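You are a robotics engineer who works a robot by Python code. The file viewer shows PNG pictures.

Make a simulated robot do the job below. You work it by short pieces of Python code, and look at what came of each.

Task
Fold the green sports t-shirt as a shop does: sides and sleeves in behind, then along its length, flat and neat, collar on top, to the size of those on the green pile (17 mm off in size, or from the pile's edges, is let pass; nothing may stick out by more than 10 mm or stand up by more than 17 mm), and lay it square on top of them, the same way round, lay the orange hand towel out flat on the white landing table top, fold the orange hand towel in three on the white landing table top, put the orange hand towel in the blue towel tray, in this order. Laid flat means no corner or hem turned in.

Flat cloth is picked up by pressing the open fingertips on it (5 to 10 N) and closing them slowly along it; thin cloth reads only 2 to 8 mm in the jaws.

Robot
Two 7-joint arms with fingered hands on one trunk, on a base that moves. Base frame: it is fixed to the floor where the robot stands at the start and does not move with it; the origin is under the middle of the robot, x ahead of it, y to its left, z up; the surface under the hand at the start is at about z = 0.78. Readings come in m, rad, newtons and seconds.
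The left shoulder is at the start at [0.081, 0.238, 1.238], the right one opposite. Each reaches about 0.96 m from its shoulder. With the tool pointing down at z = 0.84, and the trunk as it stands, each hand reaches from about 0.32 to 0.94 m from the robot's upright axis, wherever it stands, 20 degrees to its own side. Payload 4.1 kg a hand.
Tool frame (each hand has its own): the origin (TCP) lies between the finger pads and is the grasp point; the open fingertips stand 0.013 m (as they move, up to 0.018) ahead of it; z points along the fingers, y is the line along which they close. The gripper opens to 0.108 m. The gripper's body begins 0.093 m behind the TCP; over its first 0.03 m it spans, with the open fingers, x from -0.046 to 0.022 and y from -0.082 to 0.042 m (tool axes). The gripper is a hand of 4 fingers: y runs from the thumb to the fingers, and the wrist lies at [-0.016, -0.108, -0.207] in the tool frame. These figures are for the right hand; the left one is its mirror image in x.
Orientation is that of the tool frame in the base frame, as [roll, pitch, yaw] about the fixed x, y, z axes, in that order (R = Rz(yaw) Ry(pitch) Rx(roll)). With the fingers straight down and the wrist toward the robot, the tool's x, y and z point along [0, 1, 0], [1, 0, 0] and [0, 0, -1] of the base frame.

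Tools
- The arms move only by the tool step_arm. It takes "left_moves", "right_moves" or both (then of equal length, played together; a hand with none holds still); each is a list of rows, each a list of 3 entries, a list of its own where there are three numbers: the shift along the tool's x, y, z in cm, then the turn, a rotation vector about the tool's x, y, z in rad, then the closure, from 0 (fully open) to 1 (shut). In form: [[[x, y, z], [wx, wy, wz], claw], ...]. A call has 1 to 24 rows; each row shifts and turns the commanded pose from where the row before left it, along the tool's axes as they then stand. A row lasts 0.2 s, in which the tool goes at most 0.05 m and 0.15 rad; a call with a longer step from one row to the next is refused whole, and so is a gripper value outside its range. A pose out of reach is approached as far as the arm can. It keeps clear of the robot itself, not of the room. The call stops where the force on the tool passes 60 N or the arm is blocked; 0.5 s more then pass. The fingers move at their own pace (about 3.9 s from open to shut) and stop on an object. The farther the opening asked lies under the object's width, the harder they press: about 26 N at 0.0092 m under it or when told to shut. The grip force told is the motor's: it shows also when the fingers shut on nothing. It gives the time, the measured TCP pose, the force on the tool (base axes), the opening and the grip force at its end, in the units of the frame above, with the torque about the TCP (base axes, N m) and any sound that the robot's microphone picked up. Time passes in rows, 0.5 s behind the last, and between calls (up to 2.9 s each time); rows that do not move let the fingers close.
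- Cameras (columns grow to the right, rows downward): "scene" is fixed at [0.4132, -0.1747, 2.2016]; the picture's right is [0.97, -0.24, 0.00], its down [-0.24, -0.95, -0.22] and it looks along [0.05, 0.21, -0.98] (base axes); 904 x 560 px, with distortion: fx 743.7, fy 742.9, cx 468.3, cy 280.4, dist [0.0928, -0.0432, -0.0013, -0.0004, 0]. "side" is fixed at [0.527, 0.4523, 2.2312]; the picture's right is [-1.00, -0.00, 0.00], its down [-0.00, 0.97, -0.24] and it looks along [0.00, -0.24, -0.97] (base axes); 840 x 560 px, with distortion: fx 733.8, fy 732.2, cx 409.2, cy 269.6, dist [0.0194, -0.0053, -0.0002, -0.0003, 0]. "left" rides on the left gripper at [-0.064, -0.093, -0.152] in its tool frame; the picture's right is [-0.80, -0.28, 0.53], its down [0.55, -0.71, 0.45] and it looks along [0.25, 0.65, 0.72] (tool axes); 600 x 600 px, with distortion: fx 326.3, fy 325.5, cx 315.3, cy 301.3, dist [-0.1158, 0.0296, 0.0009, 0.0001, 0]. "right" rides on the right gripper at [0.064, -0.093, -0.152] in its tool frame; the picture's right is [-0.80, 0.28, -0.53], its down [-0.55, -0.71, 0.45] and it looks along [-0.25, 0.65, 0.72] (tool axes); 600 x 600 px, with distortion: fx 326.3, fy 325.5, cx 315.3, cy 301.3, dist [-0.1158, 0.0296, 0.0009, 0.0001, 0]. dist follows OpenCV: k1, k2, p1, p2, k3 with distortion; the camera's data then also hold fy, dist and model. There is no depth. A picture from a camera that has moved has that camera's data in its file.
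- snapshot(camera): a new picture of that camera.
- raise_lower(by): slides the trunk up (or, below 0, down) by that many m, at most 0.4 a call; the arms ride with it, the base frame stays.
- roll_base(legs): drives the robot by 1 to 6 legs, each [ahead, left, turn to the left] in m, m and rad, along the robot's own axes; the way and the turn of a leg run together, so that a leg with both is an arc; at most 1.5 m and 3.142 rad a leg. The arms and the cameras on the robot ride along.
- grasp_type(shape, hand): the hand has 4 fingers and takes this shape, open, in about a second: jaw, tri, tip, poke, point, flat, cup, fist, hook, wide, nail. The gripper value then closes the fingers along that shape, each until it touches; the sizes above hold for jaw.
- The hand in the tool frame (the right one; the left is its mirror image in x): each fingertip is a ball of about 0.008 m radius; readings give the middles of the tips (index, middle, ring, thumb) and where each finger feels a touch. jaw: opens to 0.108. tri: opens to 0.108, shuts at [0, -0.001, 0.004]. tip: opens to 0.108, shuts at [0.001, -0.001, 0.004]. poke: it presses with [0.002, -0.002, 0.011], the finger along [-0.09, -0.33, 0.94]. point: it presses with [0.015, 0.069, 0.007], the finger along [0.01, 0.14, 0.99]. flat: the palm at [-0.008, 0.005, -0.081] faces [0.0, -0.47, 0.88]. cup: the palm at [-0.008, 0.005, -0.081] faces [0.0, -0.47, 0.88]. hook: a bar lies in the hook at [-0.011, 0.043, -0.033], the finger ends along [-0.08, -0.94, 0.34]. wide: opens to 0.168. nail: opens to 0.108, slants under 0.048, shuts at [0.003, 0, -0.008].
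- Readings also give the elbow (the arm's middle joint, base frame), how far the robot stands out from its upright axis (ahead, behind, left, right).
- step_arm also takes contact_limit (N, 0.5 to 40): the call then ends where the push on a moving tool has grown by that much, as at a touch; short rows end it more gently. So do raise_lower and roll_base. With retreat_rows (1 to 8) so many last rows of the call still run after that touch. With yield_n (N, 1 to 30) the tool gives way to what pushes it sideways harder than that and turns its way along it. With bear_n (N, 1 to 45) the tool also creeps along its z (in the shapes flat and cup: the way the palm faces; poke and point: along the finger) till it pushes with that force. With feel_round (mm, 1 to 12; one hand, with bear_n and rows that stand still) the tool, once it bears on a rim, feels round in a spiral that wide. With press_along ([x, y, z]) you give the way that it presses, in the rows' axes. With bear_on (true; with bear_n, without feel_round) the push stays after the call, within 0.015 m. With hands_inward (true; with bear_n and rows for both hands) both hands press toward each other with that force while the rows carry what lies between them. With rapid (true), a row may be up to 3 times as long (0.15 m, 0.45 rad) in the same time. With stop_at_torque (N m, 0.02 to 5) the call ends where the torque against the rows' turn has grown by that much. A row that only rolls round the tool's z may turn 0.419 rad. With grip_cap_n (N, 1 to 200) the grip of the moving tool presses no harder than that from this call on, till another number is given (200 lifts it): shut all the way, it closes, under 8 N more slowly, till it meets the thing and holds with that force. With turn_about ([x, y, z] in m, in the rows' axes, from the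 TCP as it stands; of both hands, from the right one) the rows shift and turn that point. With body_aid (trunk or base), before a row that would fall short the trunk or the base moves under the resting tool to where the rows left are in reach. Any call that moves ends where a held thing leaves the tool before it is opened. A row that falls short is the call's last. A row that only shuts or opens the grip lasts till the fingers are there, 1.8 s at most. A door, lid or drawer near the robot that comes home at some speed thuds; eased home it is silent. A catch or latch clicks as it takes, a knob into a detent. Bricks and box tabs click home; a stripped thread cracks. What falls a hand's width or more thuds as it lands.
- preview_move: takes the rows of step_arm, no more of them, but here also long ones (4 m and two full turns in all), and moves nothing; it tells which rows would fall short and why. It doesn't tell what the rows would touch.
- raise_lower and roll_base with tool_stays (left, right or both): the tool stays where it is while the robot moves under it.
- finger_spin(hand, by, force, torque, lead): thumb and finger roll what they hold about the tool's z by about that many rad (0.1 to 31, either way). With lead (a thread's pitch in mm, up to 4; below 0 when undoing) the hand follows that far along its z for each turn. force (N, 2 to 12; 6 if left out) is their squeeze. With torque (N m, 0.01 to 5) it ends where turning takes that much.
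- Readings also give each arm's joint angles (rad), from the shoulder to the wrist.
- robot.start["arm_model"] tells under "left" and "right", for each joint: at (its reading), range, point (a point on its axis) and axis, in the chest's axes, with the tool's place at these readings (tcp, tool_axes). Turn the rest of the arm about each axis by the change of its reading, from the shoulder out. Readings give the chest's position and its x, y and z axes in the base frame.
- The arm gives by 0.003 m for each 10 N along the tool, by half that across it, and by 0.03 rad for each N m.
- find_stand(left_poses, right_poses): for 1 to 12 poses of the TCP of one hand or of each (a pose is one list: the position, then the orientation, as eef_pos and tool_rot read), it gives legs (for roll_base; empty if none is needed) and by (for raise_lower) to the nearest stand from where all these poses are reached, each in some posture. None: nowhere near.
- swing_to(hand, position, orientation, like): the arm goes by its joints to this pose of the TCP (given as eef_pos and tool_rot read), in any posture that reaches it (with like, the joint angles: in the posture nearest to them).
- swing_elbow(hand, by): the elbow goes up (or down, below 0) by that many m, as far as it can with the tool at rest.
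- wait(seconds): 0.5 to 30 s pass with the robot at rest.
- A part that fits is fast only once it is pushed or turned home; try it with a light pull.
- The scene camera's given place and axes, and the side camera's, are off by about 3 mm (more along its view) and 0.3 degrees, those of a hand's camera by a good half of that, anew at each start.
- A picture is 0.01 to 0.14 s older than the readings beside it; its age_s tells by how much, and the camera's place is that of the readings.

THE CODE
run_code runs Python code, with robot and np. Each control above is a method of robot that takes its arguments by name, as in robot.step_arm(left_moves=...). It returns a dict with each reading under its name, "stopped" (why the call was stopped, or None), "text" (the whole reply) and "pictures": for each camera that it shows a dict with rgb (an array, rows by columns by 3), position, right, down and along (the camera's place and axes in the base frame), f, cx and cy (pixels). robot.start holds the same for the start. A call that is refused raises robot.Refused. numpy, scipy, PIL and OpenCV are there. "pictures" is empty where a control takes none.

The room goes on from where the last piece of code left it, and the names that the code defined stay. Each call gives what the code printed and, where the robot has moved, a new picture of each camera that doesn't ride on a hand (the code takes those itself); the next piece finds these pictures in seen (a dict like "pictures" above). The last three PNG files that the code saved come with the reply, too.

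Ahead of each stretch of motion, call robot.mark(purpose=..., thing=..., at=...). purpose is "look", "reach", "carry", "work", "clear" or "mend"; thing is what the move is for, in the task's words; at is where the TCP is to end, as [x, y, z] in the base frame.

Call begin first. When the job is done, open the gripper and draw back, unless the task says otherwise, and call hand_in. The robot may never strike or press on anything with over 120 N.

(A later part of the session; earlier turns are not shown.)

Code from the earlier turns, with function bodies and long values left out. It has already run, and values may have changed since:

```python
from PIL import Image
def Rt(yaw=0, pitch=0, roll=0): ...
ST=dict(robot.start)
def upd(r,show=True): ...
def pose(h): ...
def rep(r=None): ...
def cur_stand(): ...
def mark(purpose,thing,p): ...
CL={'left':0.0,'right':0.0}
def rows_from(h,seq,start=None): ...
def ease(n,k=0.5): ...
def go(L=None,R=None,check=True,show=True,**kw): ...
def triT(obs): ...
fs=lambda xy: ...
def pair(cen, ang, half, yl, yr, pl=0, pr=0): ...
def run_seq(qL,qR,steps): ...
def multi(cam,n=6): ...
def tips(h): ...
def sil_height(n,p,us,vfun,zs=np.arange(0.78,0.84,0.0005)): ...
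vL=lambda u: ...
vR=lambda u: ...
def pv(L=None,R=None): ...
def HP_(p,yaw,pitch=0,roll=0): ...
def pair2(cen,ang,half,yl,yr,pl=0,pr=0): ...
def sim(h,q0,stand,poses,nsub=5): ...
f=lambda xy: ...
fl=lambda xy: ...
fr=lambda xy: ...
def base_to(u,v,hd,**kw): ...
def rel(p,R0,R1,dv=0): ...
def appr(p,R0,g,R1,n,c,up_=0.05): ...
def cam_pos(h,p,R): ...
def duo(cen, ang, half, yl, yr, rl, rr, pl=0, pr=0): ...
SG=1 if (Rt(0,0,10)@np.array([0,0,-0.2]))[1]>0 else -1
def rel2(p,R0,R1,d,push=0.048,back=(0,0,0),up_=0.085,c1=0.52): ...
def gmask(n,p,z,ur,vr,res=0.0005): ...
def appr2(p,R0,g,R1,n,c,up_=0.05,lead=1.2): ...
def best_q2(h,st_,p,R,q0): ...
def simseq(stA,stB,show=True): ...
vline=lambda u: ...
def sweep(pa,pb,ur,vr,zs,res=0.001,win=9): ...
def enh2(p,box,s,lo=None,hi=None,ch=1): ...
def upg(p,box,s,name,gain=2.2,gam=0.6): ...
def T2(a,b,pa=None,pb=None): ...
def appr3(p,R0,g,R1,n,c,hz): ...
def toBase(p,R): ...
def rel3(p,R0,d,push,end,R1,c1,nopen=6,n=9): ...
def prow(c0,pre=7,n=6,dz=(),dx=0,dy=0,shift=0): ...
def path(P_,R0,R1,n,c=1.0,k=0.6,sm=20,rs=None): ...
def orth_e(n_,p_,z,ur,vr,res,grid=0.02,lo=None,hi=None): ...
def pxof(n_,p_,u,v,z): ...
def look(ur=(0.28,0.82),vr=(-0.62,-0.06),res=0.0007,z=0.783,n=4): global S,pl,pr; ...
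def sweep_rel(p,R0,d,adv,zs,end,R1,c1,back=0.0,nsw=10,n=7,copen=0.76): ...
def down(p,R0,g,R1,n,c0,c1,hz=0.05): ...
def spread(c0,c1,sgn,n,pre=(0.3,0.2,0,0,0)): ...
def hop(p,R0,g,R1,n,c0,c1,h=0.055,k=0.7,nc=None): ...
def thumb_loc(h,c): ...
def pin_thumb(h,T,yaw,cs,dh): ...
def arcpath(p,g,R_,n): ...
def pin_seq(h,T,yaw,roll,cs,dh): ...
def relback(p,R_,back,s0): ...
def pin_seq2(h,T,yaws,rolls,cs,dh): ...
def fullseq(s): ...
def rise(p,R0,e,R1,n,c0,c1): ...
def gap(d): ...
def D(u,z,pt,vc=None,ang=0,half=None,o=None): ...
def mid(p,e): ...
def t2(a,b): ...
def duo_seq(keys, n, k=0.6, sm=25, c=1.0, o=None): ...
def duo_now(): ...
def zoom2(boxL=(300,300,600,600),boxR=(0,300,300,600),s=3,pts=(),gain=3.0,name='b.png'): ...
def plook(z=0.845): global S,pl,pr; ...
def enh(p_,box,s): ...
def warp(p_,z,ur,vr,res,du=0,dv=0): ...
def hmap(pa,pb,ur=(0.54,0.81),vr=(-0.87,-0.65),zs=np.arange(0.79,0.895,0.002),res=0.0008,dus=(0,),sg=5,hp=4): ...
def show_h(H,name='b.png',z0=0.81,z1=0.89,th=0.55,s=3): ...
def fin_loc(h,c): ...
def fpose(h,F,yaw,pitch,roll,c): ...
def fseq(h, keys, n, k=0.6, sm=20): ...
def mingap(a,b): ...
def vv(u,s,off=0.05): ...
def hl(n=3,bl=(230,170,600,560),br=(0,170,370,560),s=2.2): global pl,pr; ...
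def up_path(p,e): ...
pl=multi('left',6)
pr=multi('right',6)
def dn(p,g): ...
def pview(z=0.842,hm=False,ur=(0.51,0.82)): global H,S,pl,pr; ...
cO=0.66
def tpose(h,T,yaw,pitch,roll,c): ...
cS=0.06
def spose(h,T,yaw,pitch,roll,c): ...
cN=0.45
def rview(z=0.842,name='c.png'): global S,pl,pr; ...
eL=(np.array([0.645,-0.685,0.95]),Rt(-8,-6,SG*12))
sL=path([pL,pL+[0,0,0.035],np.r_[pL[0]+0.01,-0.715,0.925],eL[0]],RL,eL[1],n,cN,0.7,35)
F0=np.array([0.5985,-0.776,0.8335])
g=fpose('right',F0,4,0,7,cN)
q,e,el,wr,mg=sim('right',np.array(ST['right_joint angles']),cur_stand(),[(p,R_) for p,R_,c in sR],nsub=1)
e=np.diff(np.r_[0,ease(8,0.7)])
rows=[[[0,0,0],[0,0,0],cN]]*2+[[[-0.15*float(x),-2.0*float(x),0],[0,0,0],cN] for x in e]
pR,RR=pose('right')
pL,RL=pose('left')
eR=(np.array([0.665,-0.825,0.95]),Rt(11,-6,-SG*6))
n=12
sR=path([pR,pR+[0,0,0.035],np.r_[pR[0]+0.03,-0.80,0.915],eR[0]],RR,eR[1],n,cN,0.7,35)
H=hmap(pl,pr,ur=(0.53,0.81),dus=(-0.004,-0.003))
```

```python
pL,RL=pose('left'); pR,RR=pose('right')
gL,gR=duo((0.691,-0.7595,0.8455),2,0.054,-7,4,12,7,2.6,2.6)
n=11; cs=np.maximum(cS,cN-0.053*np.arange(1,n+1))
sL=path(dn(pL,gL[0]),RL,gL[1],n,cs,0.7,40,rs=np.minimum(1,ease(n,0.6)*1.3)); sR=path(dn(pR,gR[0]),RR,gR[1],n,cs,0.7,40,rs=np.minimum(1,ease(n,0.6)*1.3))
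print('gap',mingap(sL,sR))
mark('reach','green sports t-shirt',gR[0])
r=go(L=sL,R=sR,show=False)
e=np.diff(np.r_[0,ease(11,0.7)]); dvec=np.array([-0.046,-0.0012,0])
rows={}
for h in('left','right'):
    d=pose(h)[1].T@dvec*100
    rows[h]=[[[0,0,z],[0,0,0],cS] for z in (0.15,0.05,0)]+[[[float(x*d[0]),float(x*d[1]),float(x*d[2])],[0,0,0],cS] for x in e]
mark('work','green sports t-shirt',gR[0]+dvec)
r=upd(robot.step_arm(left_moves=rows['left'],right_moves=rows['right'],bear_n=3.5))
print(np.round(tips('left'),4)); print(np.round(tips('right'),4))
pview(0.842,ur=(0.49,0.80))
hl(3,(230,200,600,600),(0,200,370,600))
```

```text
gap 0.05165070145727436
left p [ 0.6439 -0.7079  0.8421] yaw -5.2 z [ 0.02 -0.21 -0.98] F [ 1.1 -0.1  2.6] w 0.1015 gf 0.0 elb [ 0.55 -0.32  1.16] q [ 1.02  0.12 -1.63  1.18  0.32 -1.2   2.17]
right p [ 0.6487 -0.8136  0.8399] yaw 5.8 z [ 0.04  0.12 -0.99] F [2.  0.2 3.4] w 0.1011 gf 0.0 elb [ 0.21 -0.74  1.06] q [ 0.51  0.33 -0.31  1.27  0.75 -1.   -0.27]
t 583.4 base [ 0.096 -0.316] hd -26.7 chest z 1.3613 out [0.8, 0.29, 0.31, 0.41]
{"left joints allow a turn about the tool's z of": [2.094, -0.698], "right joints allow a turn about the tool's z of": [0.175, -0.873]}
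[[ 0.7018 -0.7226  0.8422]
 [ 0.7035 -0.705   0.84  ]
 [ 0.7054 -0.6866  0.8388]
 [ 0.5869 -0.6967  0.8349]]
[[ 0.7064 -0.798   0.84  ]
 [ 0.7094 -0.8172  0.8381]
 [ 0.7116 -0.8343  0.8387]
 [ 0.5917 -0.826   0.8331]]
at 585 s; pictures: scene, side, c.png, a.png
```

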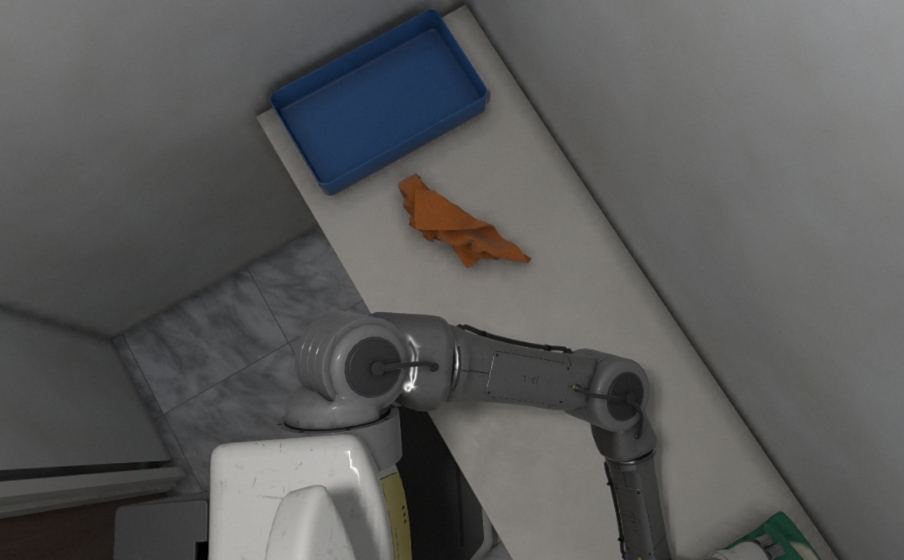

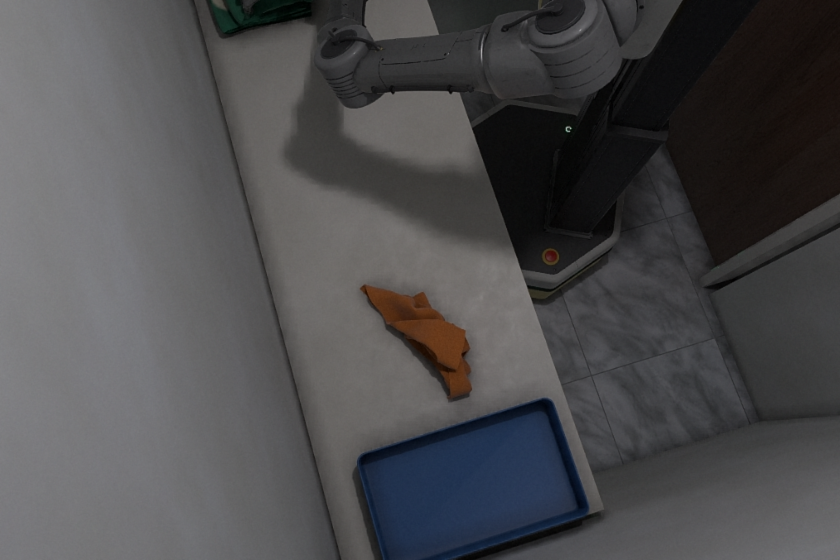

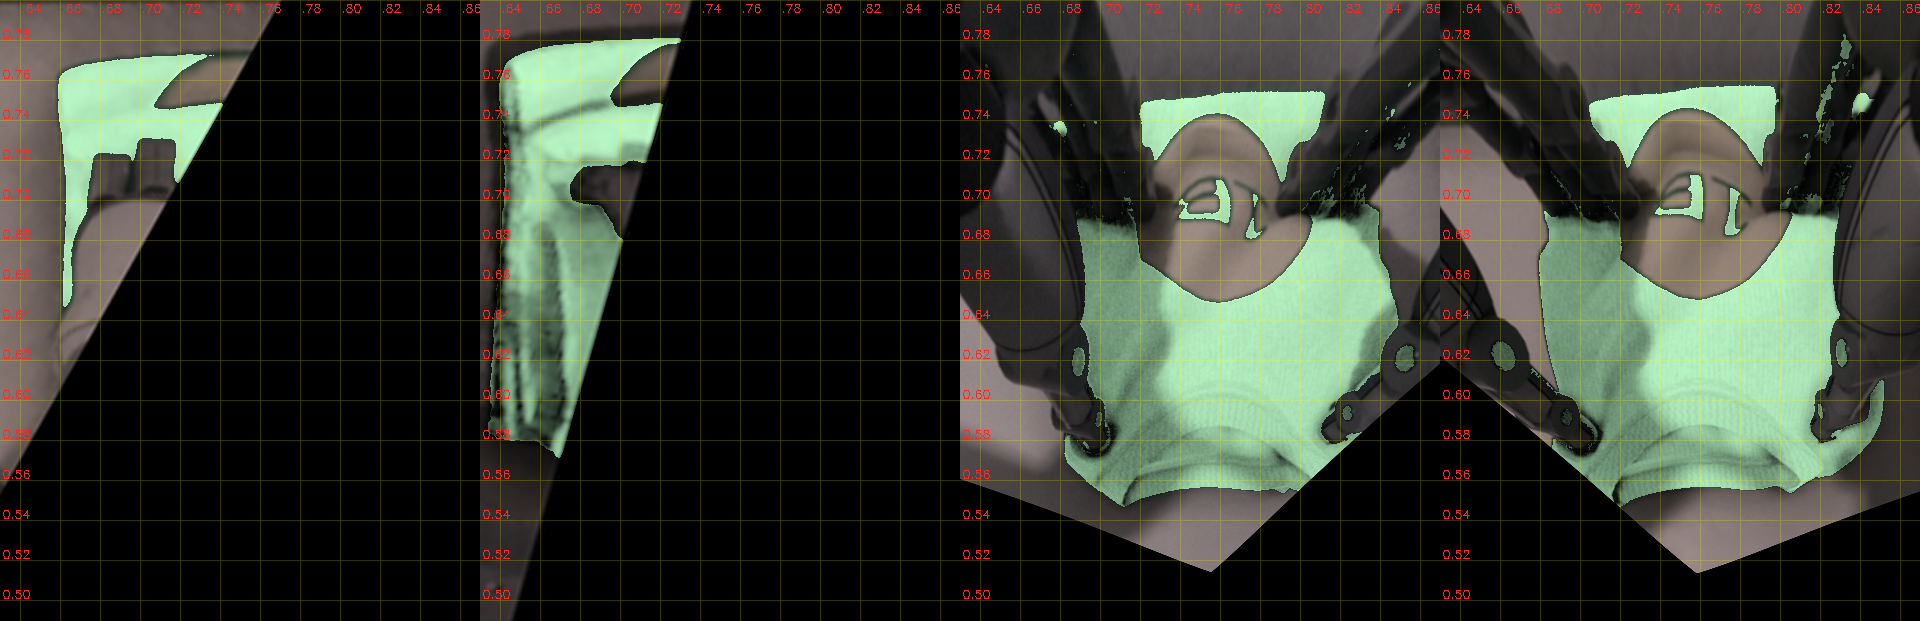

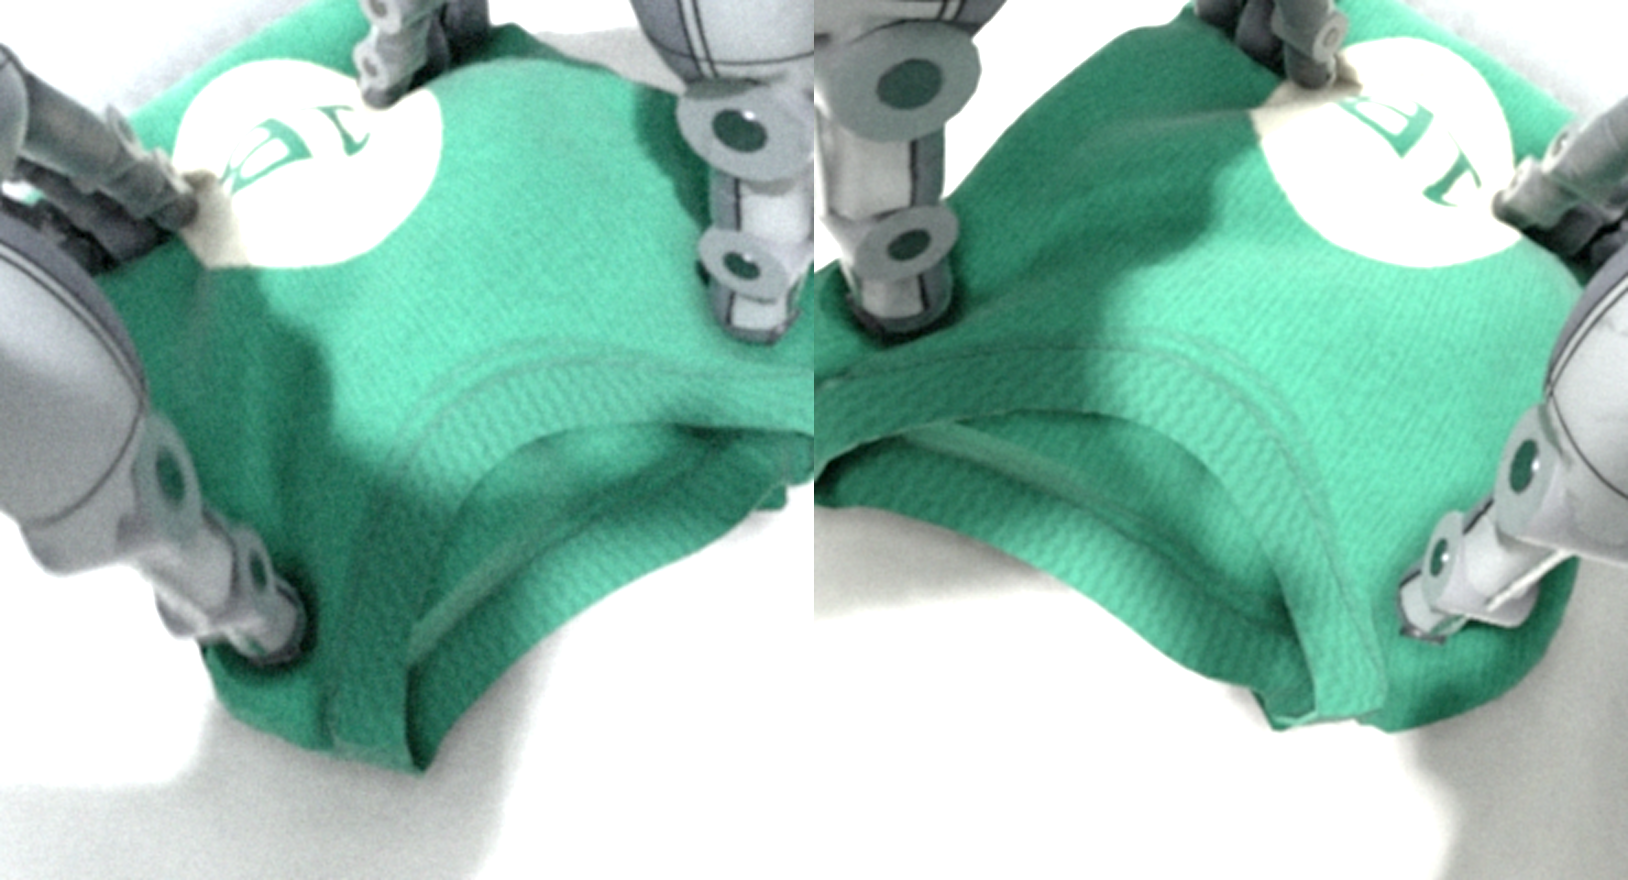

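```python
cn,hf=duo_now(); print(cn)
keys=[(*cn,2.6,0.054),(cn[0]+0.002,cn[1],0.878,2,1,0.054),(0.70,-0.758,0.888,2,-3,0.054),(0.731,-0.757,0.876,2,-4.5,0.054)]
n=14; sL,sR=duo_seq(keys,n,0.7,35)
cs=np.minimum(cO,cS+0.055*np.maximum(0,np.arange(1,n+1)-2.5))
sL=[(p,R_,c) for (p,R_,_),c in zip(sL,cs)]; sR=[(p,R_,c) for (p,R_,_),c in zip(sR,cs)]
sL[-1]=(sL[-1][0],sL[-1][1],cO); sR[-1]=(sR[-1][0],sR[-1][1],cO)
mark('reach','green sports t-shirt',sR[-1][0])
r=go(L=sL,R=sR)
print(np.round(tips('left'),4)); print(np.round(tips('right'),4))
pview(0.838)
hl(3,(230,200,600,600),(0,200,370,600))
```

```text
[ 0.64629975 -0.76074627  0.841       2.5878966 ]
left p [ 0.7286 -0.7031  0.8751] yaw -5.0 z [-0.09 -0.22 -0.97] F [-1.9 -0.6  0.9] w 0.0364 gf 0.1 elb [ 0.58 -0.31  1.19] q [ 1.09  0.2  -1.51  1.08  0.54 -1.04  1.95]
right p [ 0.7325 -0.8112  0.8741] yaw 6.2 z [-0.09  0.1  -0.99] F [ 0.6  0.5 -1.3] w 0.0364 gf 0.2 elb [ 0.33 -0.73  1.14] q [ 0.85  0.24 -0.39  0.84  0.78 -1.03 -0.27]
t 588.7 base [ 0.096 -0.316] hd -26.7 chest z 1.3608 out [0.87, 0.29, 0.31, 0.35]
{"left joints allow a turn about the tool's z of": [1.571, -0.698], "right joints allow a turn about the tool's z of": [0.175, -0.175]}
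[[ 0.7521 -0.7142  0.871 ]
 [ 0.7531 -0.6963  0.8672]
 [ 0.7574 -0.6796  0.8669]
 [ 0.7021 -0.6992  0.8739]]
[[ 0.7558 -0.8003  0.8696]
 [ 0.7579 -0.8182  0.8671]
 [ 0.7623 -0.8355  0.8687]
 [ 0.7065 -0.8156  0.8739]]
at 589 s; pictures: scene, side, c.png, a.png
```

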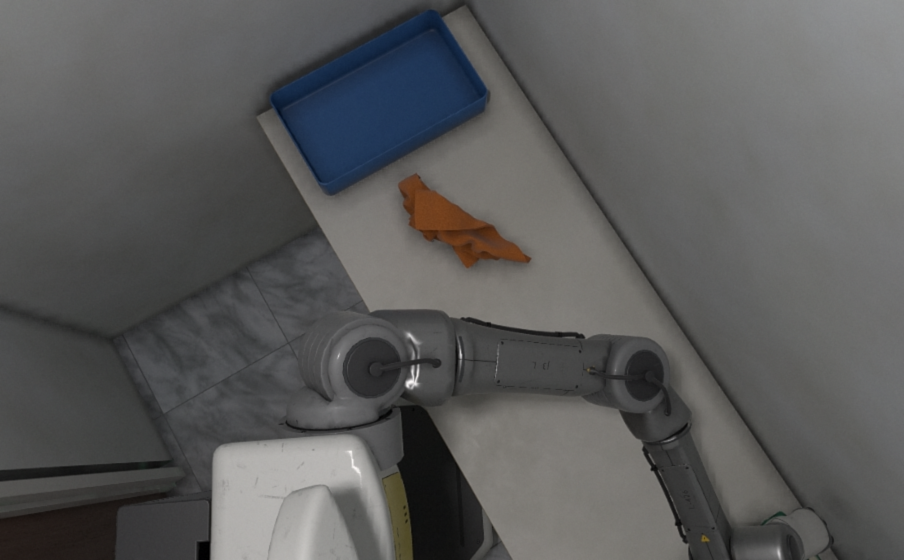

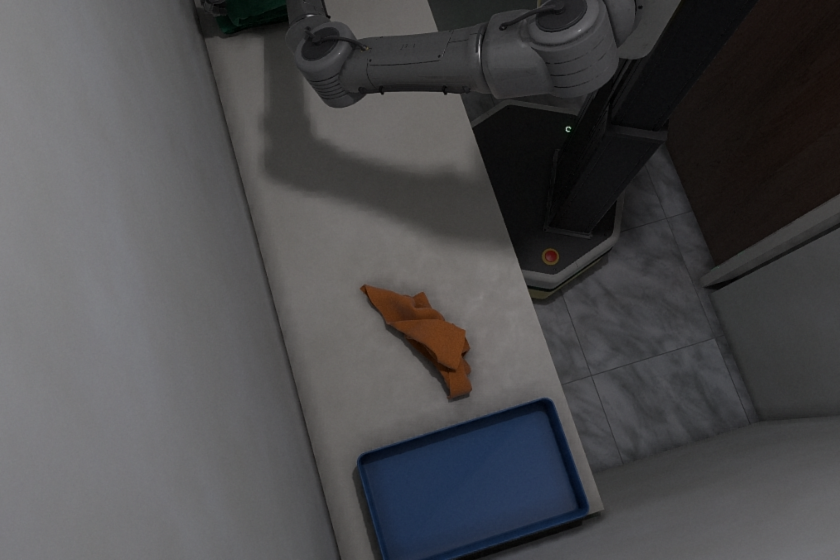

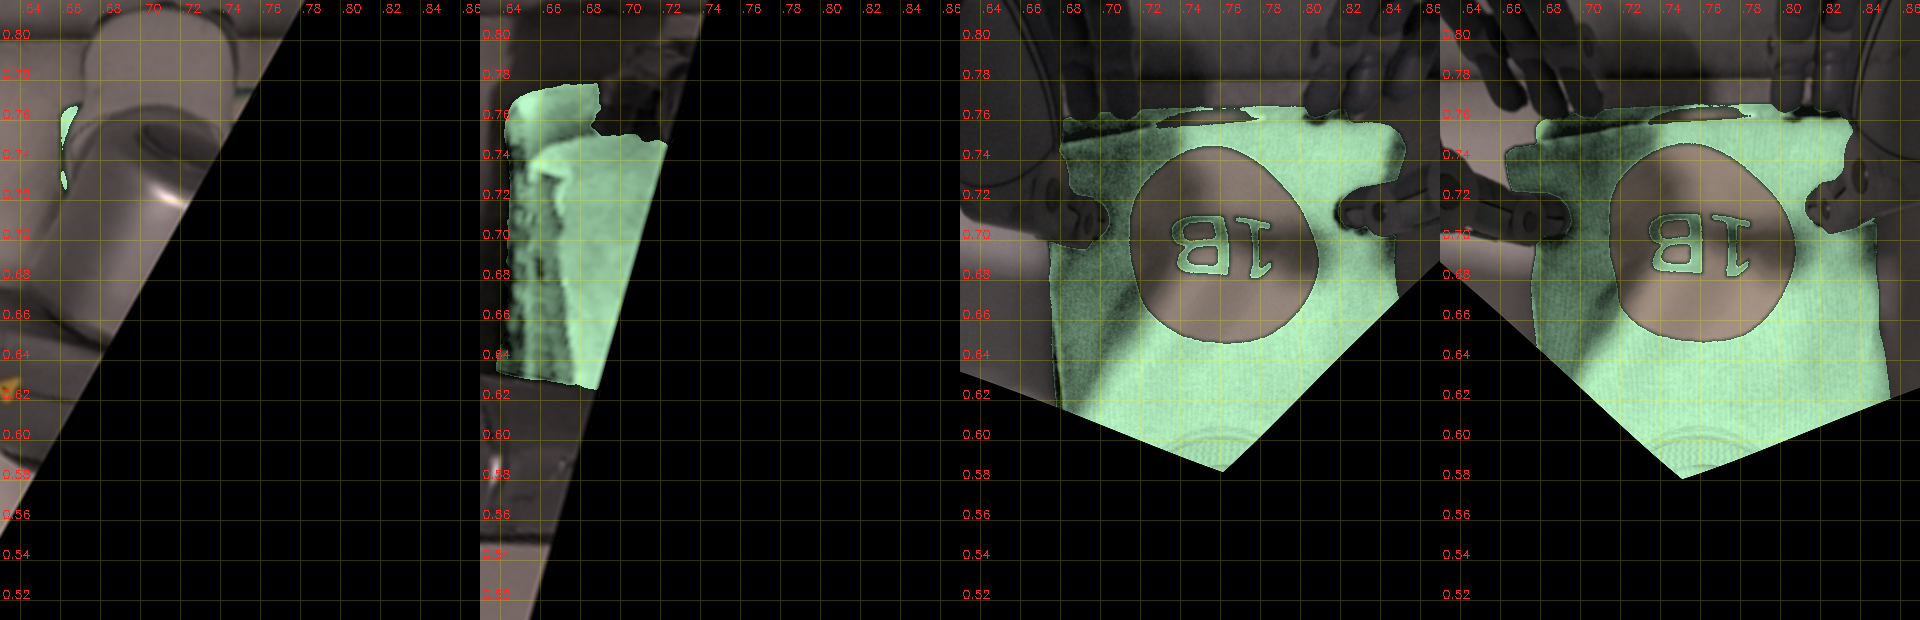

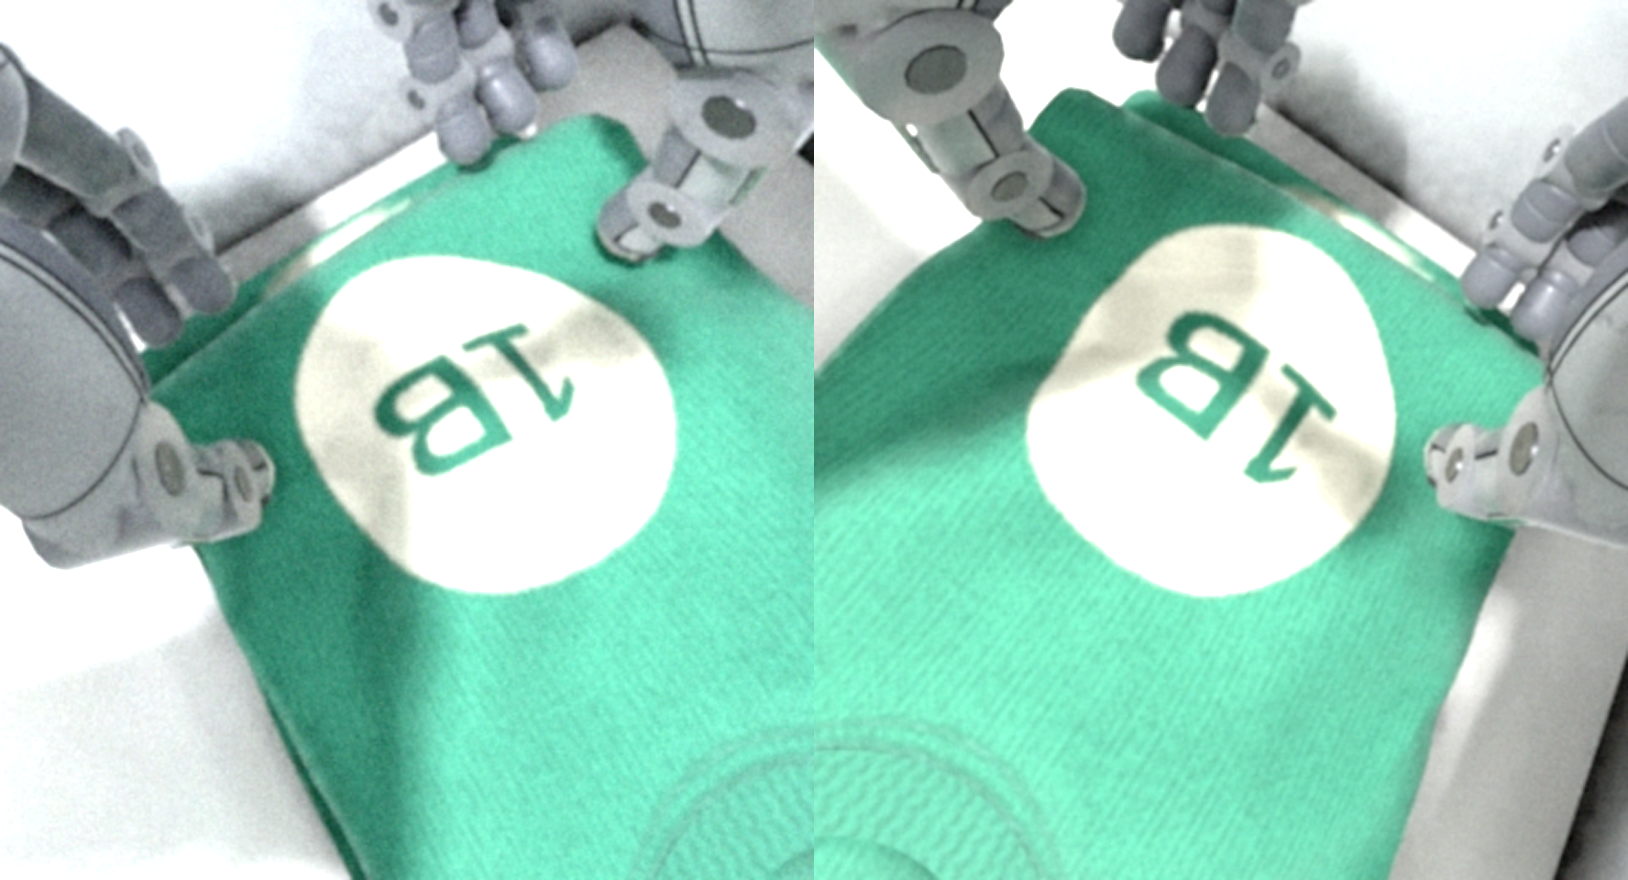

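```python
rep()
```

```text
left p [ 0.7286 -0.7031  0.8751] yaw -5.0 z [-0.09 -0.22 -0.97] F [-1.9 -0.6  0.9] w 0.0364 gf 0.1 elb [ 0.58 -0.31  1.19] q [ 1.09  0.2  -1.51  1.08  0.54 -1.04  1.95]
right p [ 0.7325 -0.8112  0.8741] yaw 6.2 z [-0.09  0.1  -0.99] F [ 0.6  0.5 -1.3] w 0.0364 gf 0.2 elb [ 0.33 -0.73  1.14] q [ 0.85  0.24 -0.39  0.84  0.78 -1.03 -0.27]
t 588.7 base [ 0.096 -0.316] hd -26.7 chest z 1.3608 out [0.87, 0.29, 0.31, 0.35]
at 589 s; pictures: none, as the robot has not moved
```

```python
pview(0.842,hm=False); hl()
print(tips('left')); print(tips('right')); print(duo_now())
```

```text
[[ 0.75208859 -0.71421367  0.87098956]
 [ 0.75307401 -0.69633954  0.86716669]
 [ 0.75744107 -0.67962836  0.86689234]
 [ 0.70208994 -0.69919044  0.87393698]]
[[ 0.75575318 -0.80028279  0.86960984]
 [ 0.75789008 -0.81819012  0.86705614]
 [ 0.76233574 -0.83550515  0.86867963]
 [ 0.70650201 -0.81556481  0.87393099]]
(array([ 0.73054877, -0.75711384,  0.8746    ,  2.05267509]), np.float64(0.05409346078778835))
at 589 s; pictures: c.png, a.png
```

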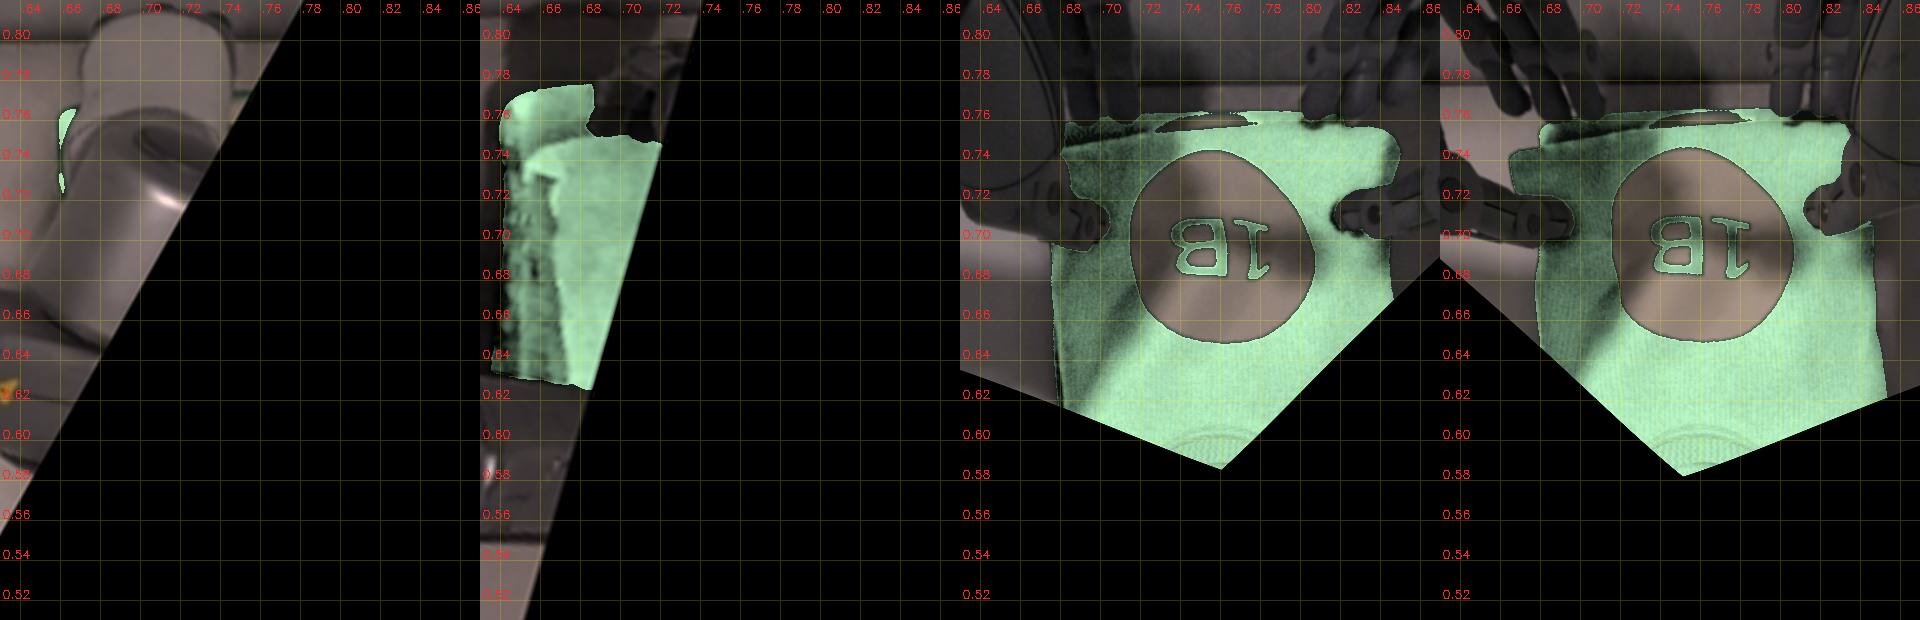

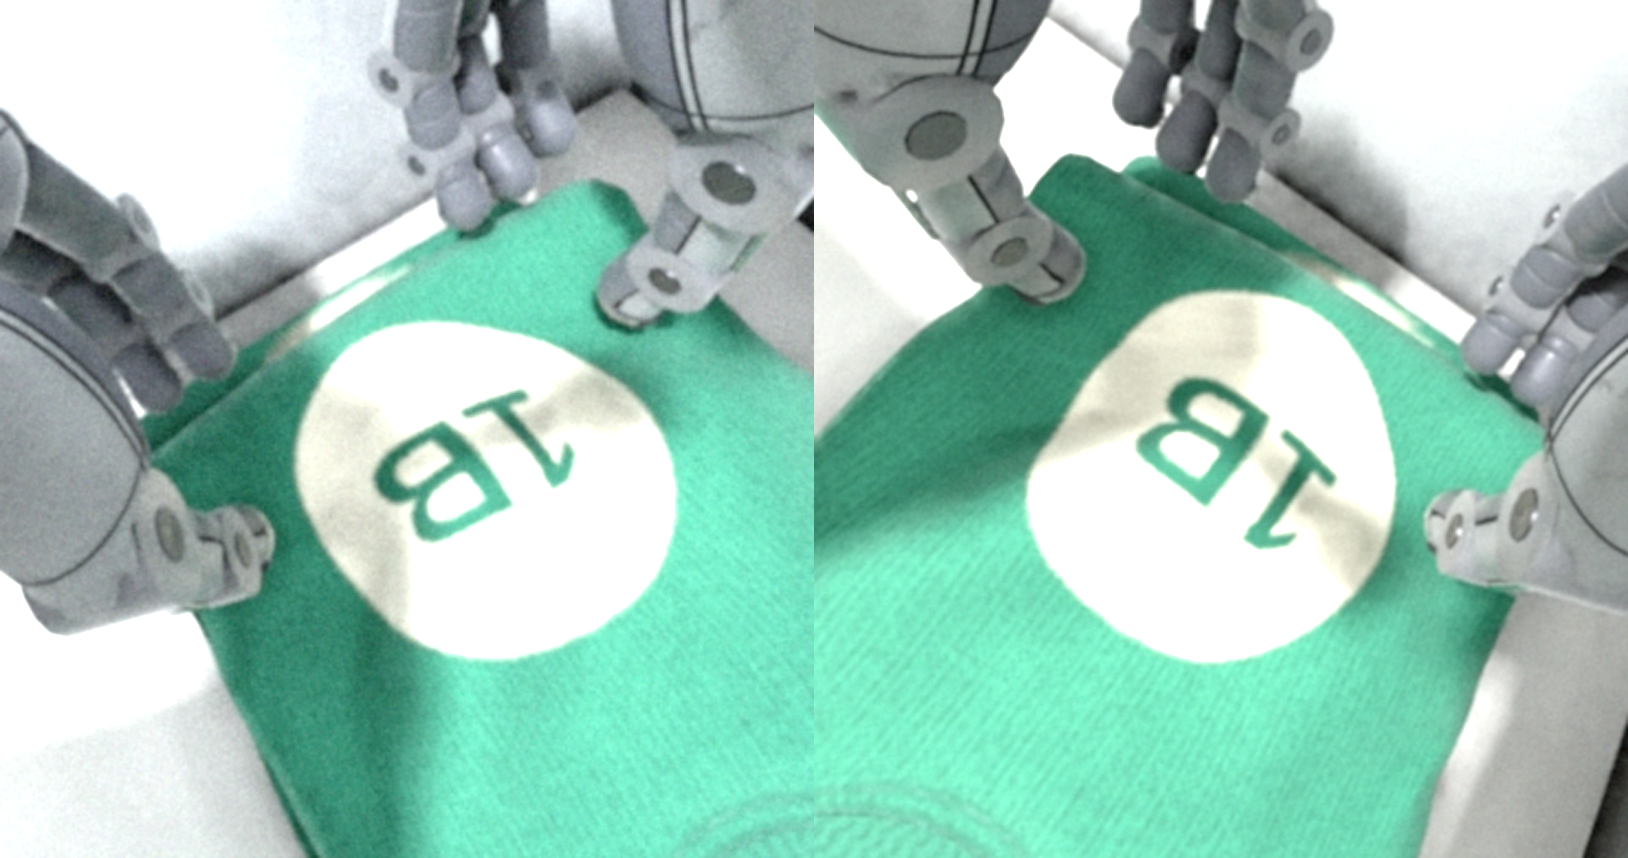

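```python
(n0,h0)=duo_now()
L_,R_=duo_seq([(*n0[:3],n0[3],-4.5,h0),(0.7385,-0.757,0.865,2.5,-4.5,0.054),(0.7385,-0.757,0.8425,2.5,-4.5,0.054)],5,c=cO)
print(pv(L_,R_) if False else robot.preview_move(left_moves=rows_from('left',L_),right_moves=rows_from('right',R_))['text'])
print(mingap(L_,R_) if 'mingap' in globals() else '')
```

```text
every row is in reach
left fingertips at the last pose, as now bent (base frame): [[0.932, -0.468, 0.838], [0.928, -0.45, 0.834], [0.926, -0.432, 0.834], [0.879, -0.468, 0.841]]
right fingertips at the last pose, as now bent (base frame): [[0.961, -0.549, 0.837], [0.967, -0.565, 0.835], [0.977, -0.581, 0.837], [0.918, -0.578, 0.841]]
0.04797512690176629
at 589 s; pictures: scene, side
```

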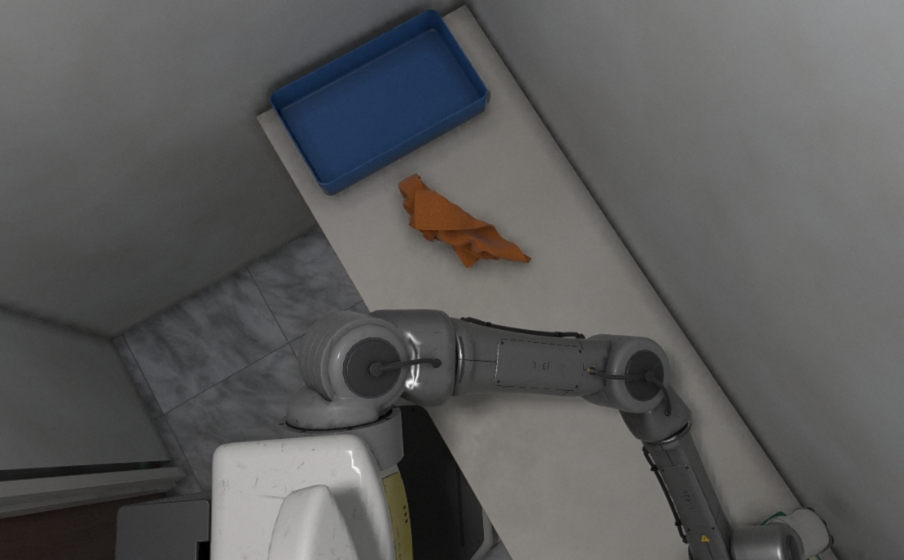

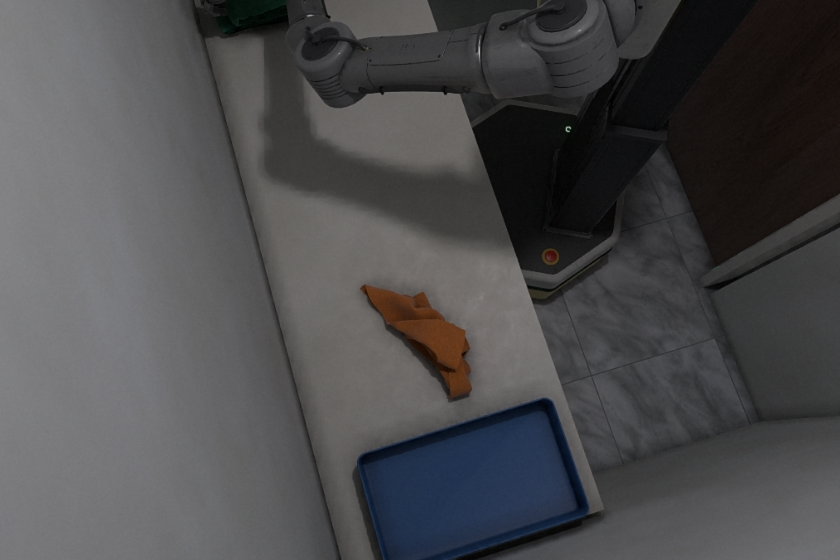

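```python
mark('mend','green sports t-shirt',(0.7385,-0.757,0.8425))
r=go(L=L_,R=R_,contact_limit=12)
print(tips('left')); print(tips('right')); hl()
```

```text
left p [ 0.7359 -0.7029  0.8424] yaw -4.4 z [-0.1  -0.22 -0.97] F [-3.2  0.4  0.8] w 0.036 gf 0.1 elb [ 0.56 -0.32  1.18] q [ 1.07  0.13 -1.55  0.92  0.56 -0.95  1.93]
right p [ 0.7431 -0.8123  0.8412] yaw 6.2 z [-0.1   0.1  -0.99] F [ 0.6 -1.2 -0.2] w 0.0371 gf 0.0 elb [ 0.36 -0.71  1.17] q [ 0.96  0.18 -0.4   0.51  0.88 -0.88 -0.43]
t 590.8 base [ 0.096 -0.316] hd -26.7 chest z 1.3605 out [0.88, 0.29, 0.31, 0.32]
{"left joints allow a turn about the tool's z of": [1.396, -0.524], "right joints allow a turn about the tool's z of": [0.175, 0.0]}
[[ 0.76095189 -0.71473541  0.83803848]
 [ 0.76224181 -0.69640856  0.83404066]
 [ 0.76438183 -0.67915557  0.83410906]
 [ 0.70928496 -0.69932554  0.84142738]]
[[ 0.76753367 -0.8017316   0.8355295 ]
 [ 0.7689651  -0.81916903  0.83359382]
 [ 0.7729667  -0.83658561  0.8357525 ]
 [ 0.71532866 -0.81688746  0.83969437]]
at 591 s; pictures: scene, side, a.png
```

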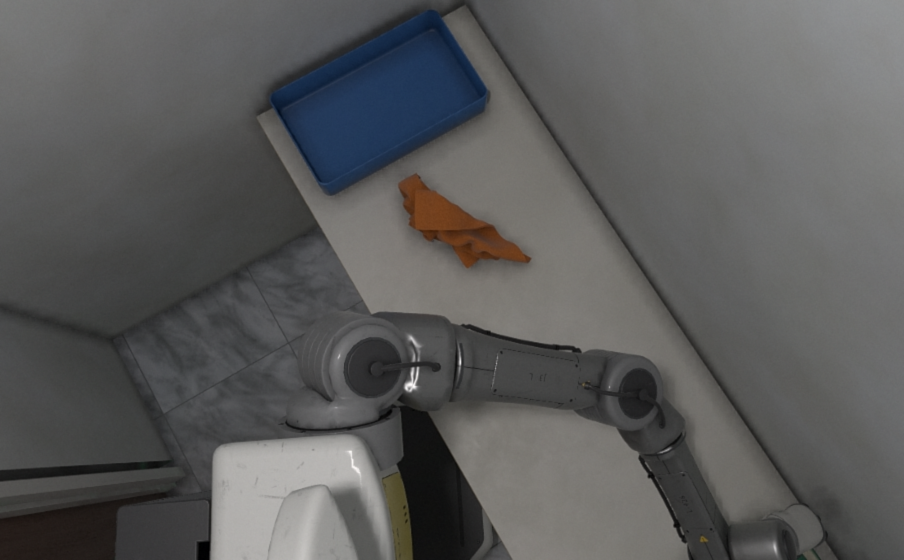

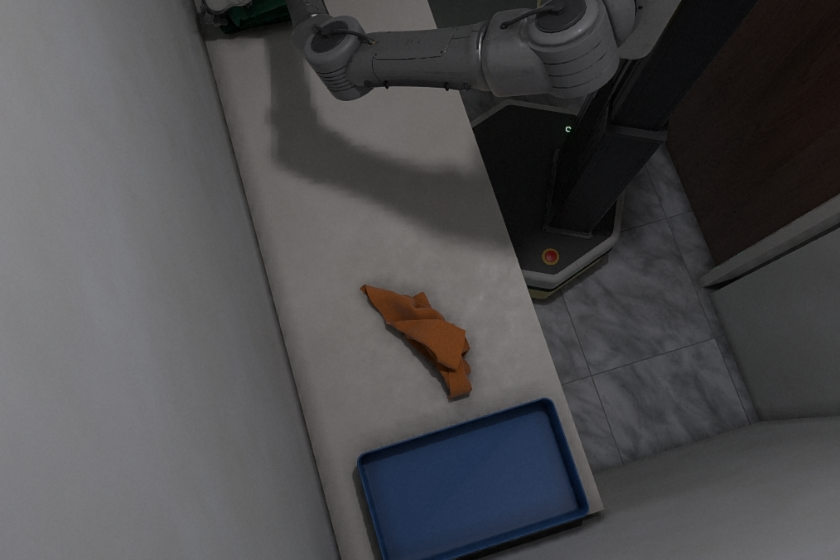

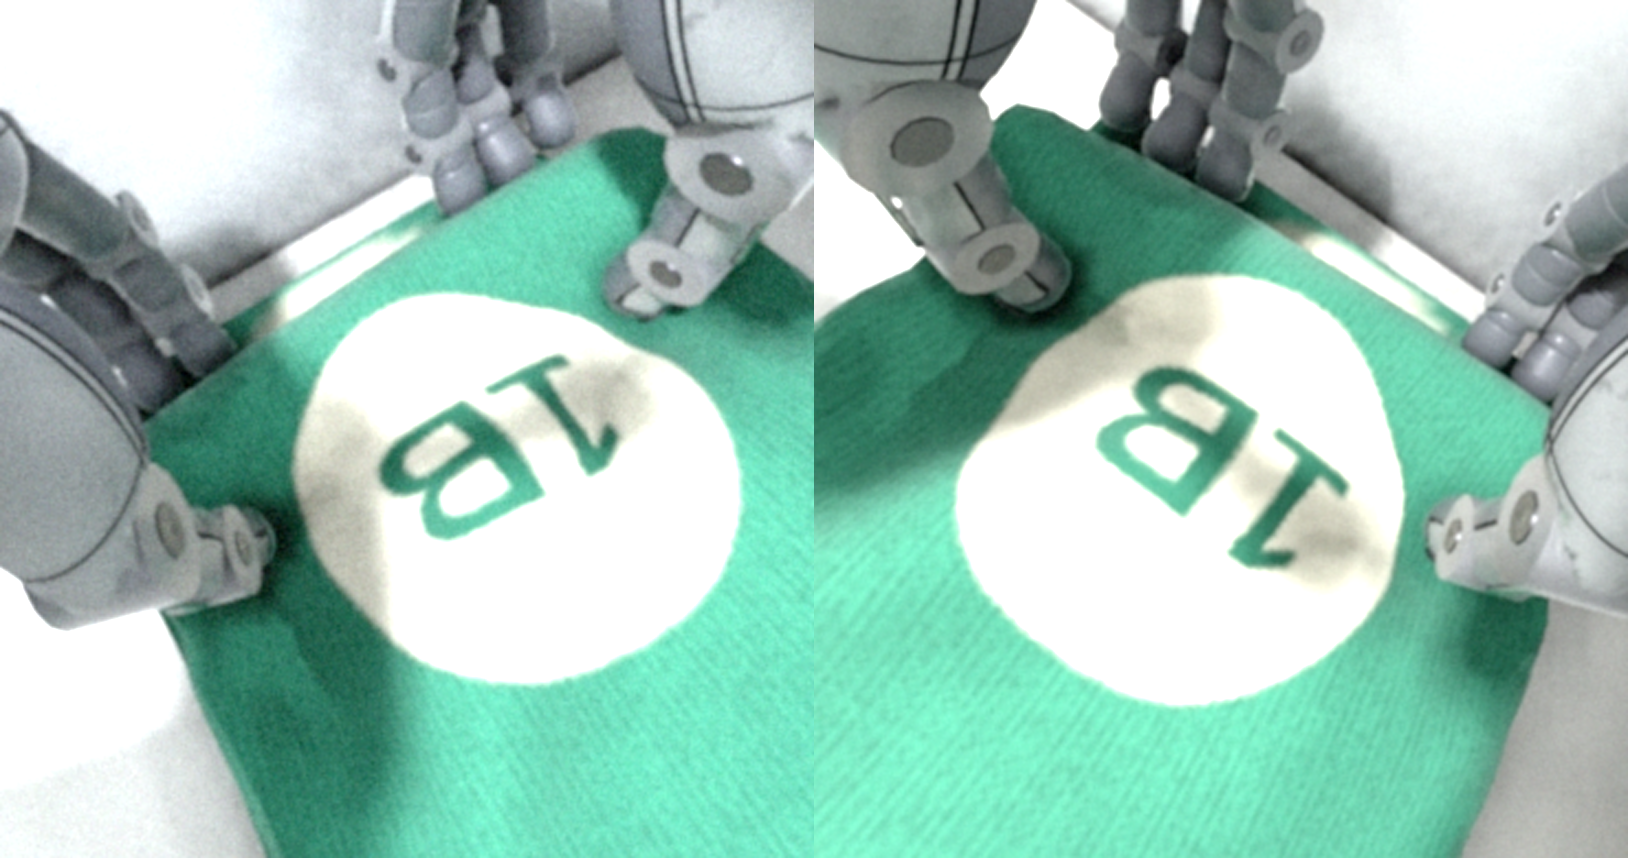

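```python
rows=[[[0,0,z],[0,0,0],cO] for z in (0.2,0.1,0,0)]+[[[0,-2.0/6,0],[0,0,0],cO+(0.89-cO)*(i+1)/6] for i in range(6)]+[[[0,0,0],[0,0,0],0.89]]
mark('mend','green sports t-shirt',(0.7195,-0.757,0.838))
r=upd(robot.step_arm(left_moves=rows,right_moves=rows,bear_n=3.5)); CL['left']=CL['right']=0.89
print(tips('left')); print(tips('right')); hl(); print(duo_now())
```

```text
left p [ 0.7168 -0.7032  0.8385] yaw -4.4 z [-0.09 -0.22 -0.97] F [-0.2 -1.2  3.3] w 0.0129 gf 8.0 elb [ 0.56 -0.32  1.17] q [ 1.05  0.13 -1.54  0.98  0.51 -0.99  1.97]
right p [ 0.7215 -0.8127  0.8384] yaw 6.1 z [-0.09  0.1  -0.99] F [ 3.6 -0.1  4. ] w 0.0147 gf 12.0 elb [ 0.32 -0.73  1.13] q [ 0.83  0.22 -0.38  0.76  0.8  -0.96 -0.34]
t 593.5 base [ 0.096 -0.316] hd -26.7 chest z 1.3606 out [0.85, 0.29, 0.31, 0.35]
{'left_touch': [None, None, [0.0313, 0.0091, 0.0092], None], "left joints allow a turn about the tool's z of": [1.571, -0.524], "right joints allow a turn about the tool's z of": [0.175, -0.175]}
[[ 0.72874351 -0.71248558  0.8359236 ]
 [ 0.72964051 -0.69519564  0.83178314]
 [ 0.72804502 -0.67801367  0.83058135]
 [ 0.709818   -0.70391236  0.83891943]]
[[ 0.73577915 -0.80226408  0.83425377]
 [ 0.73659274 -0.8202237   0.83191709]
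 [ 0.7359514  -0.83945483  0.83352711]
 [ 0.71606192 -0.81202568  0.83947603]]
(array([ 0.71913769, -0.75793818,  0.83845   ,  2.46309435]), np.float64(0.05480558821872086))
at 594 s; pictures: scene, side, a.png
```

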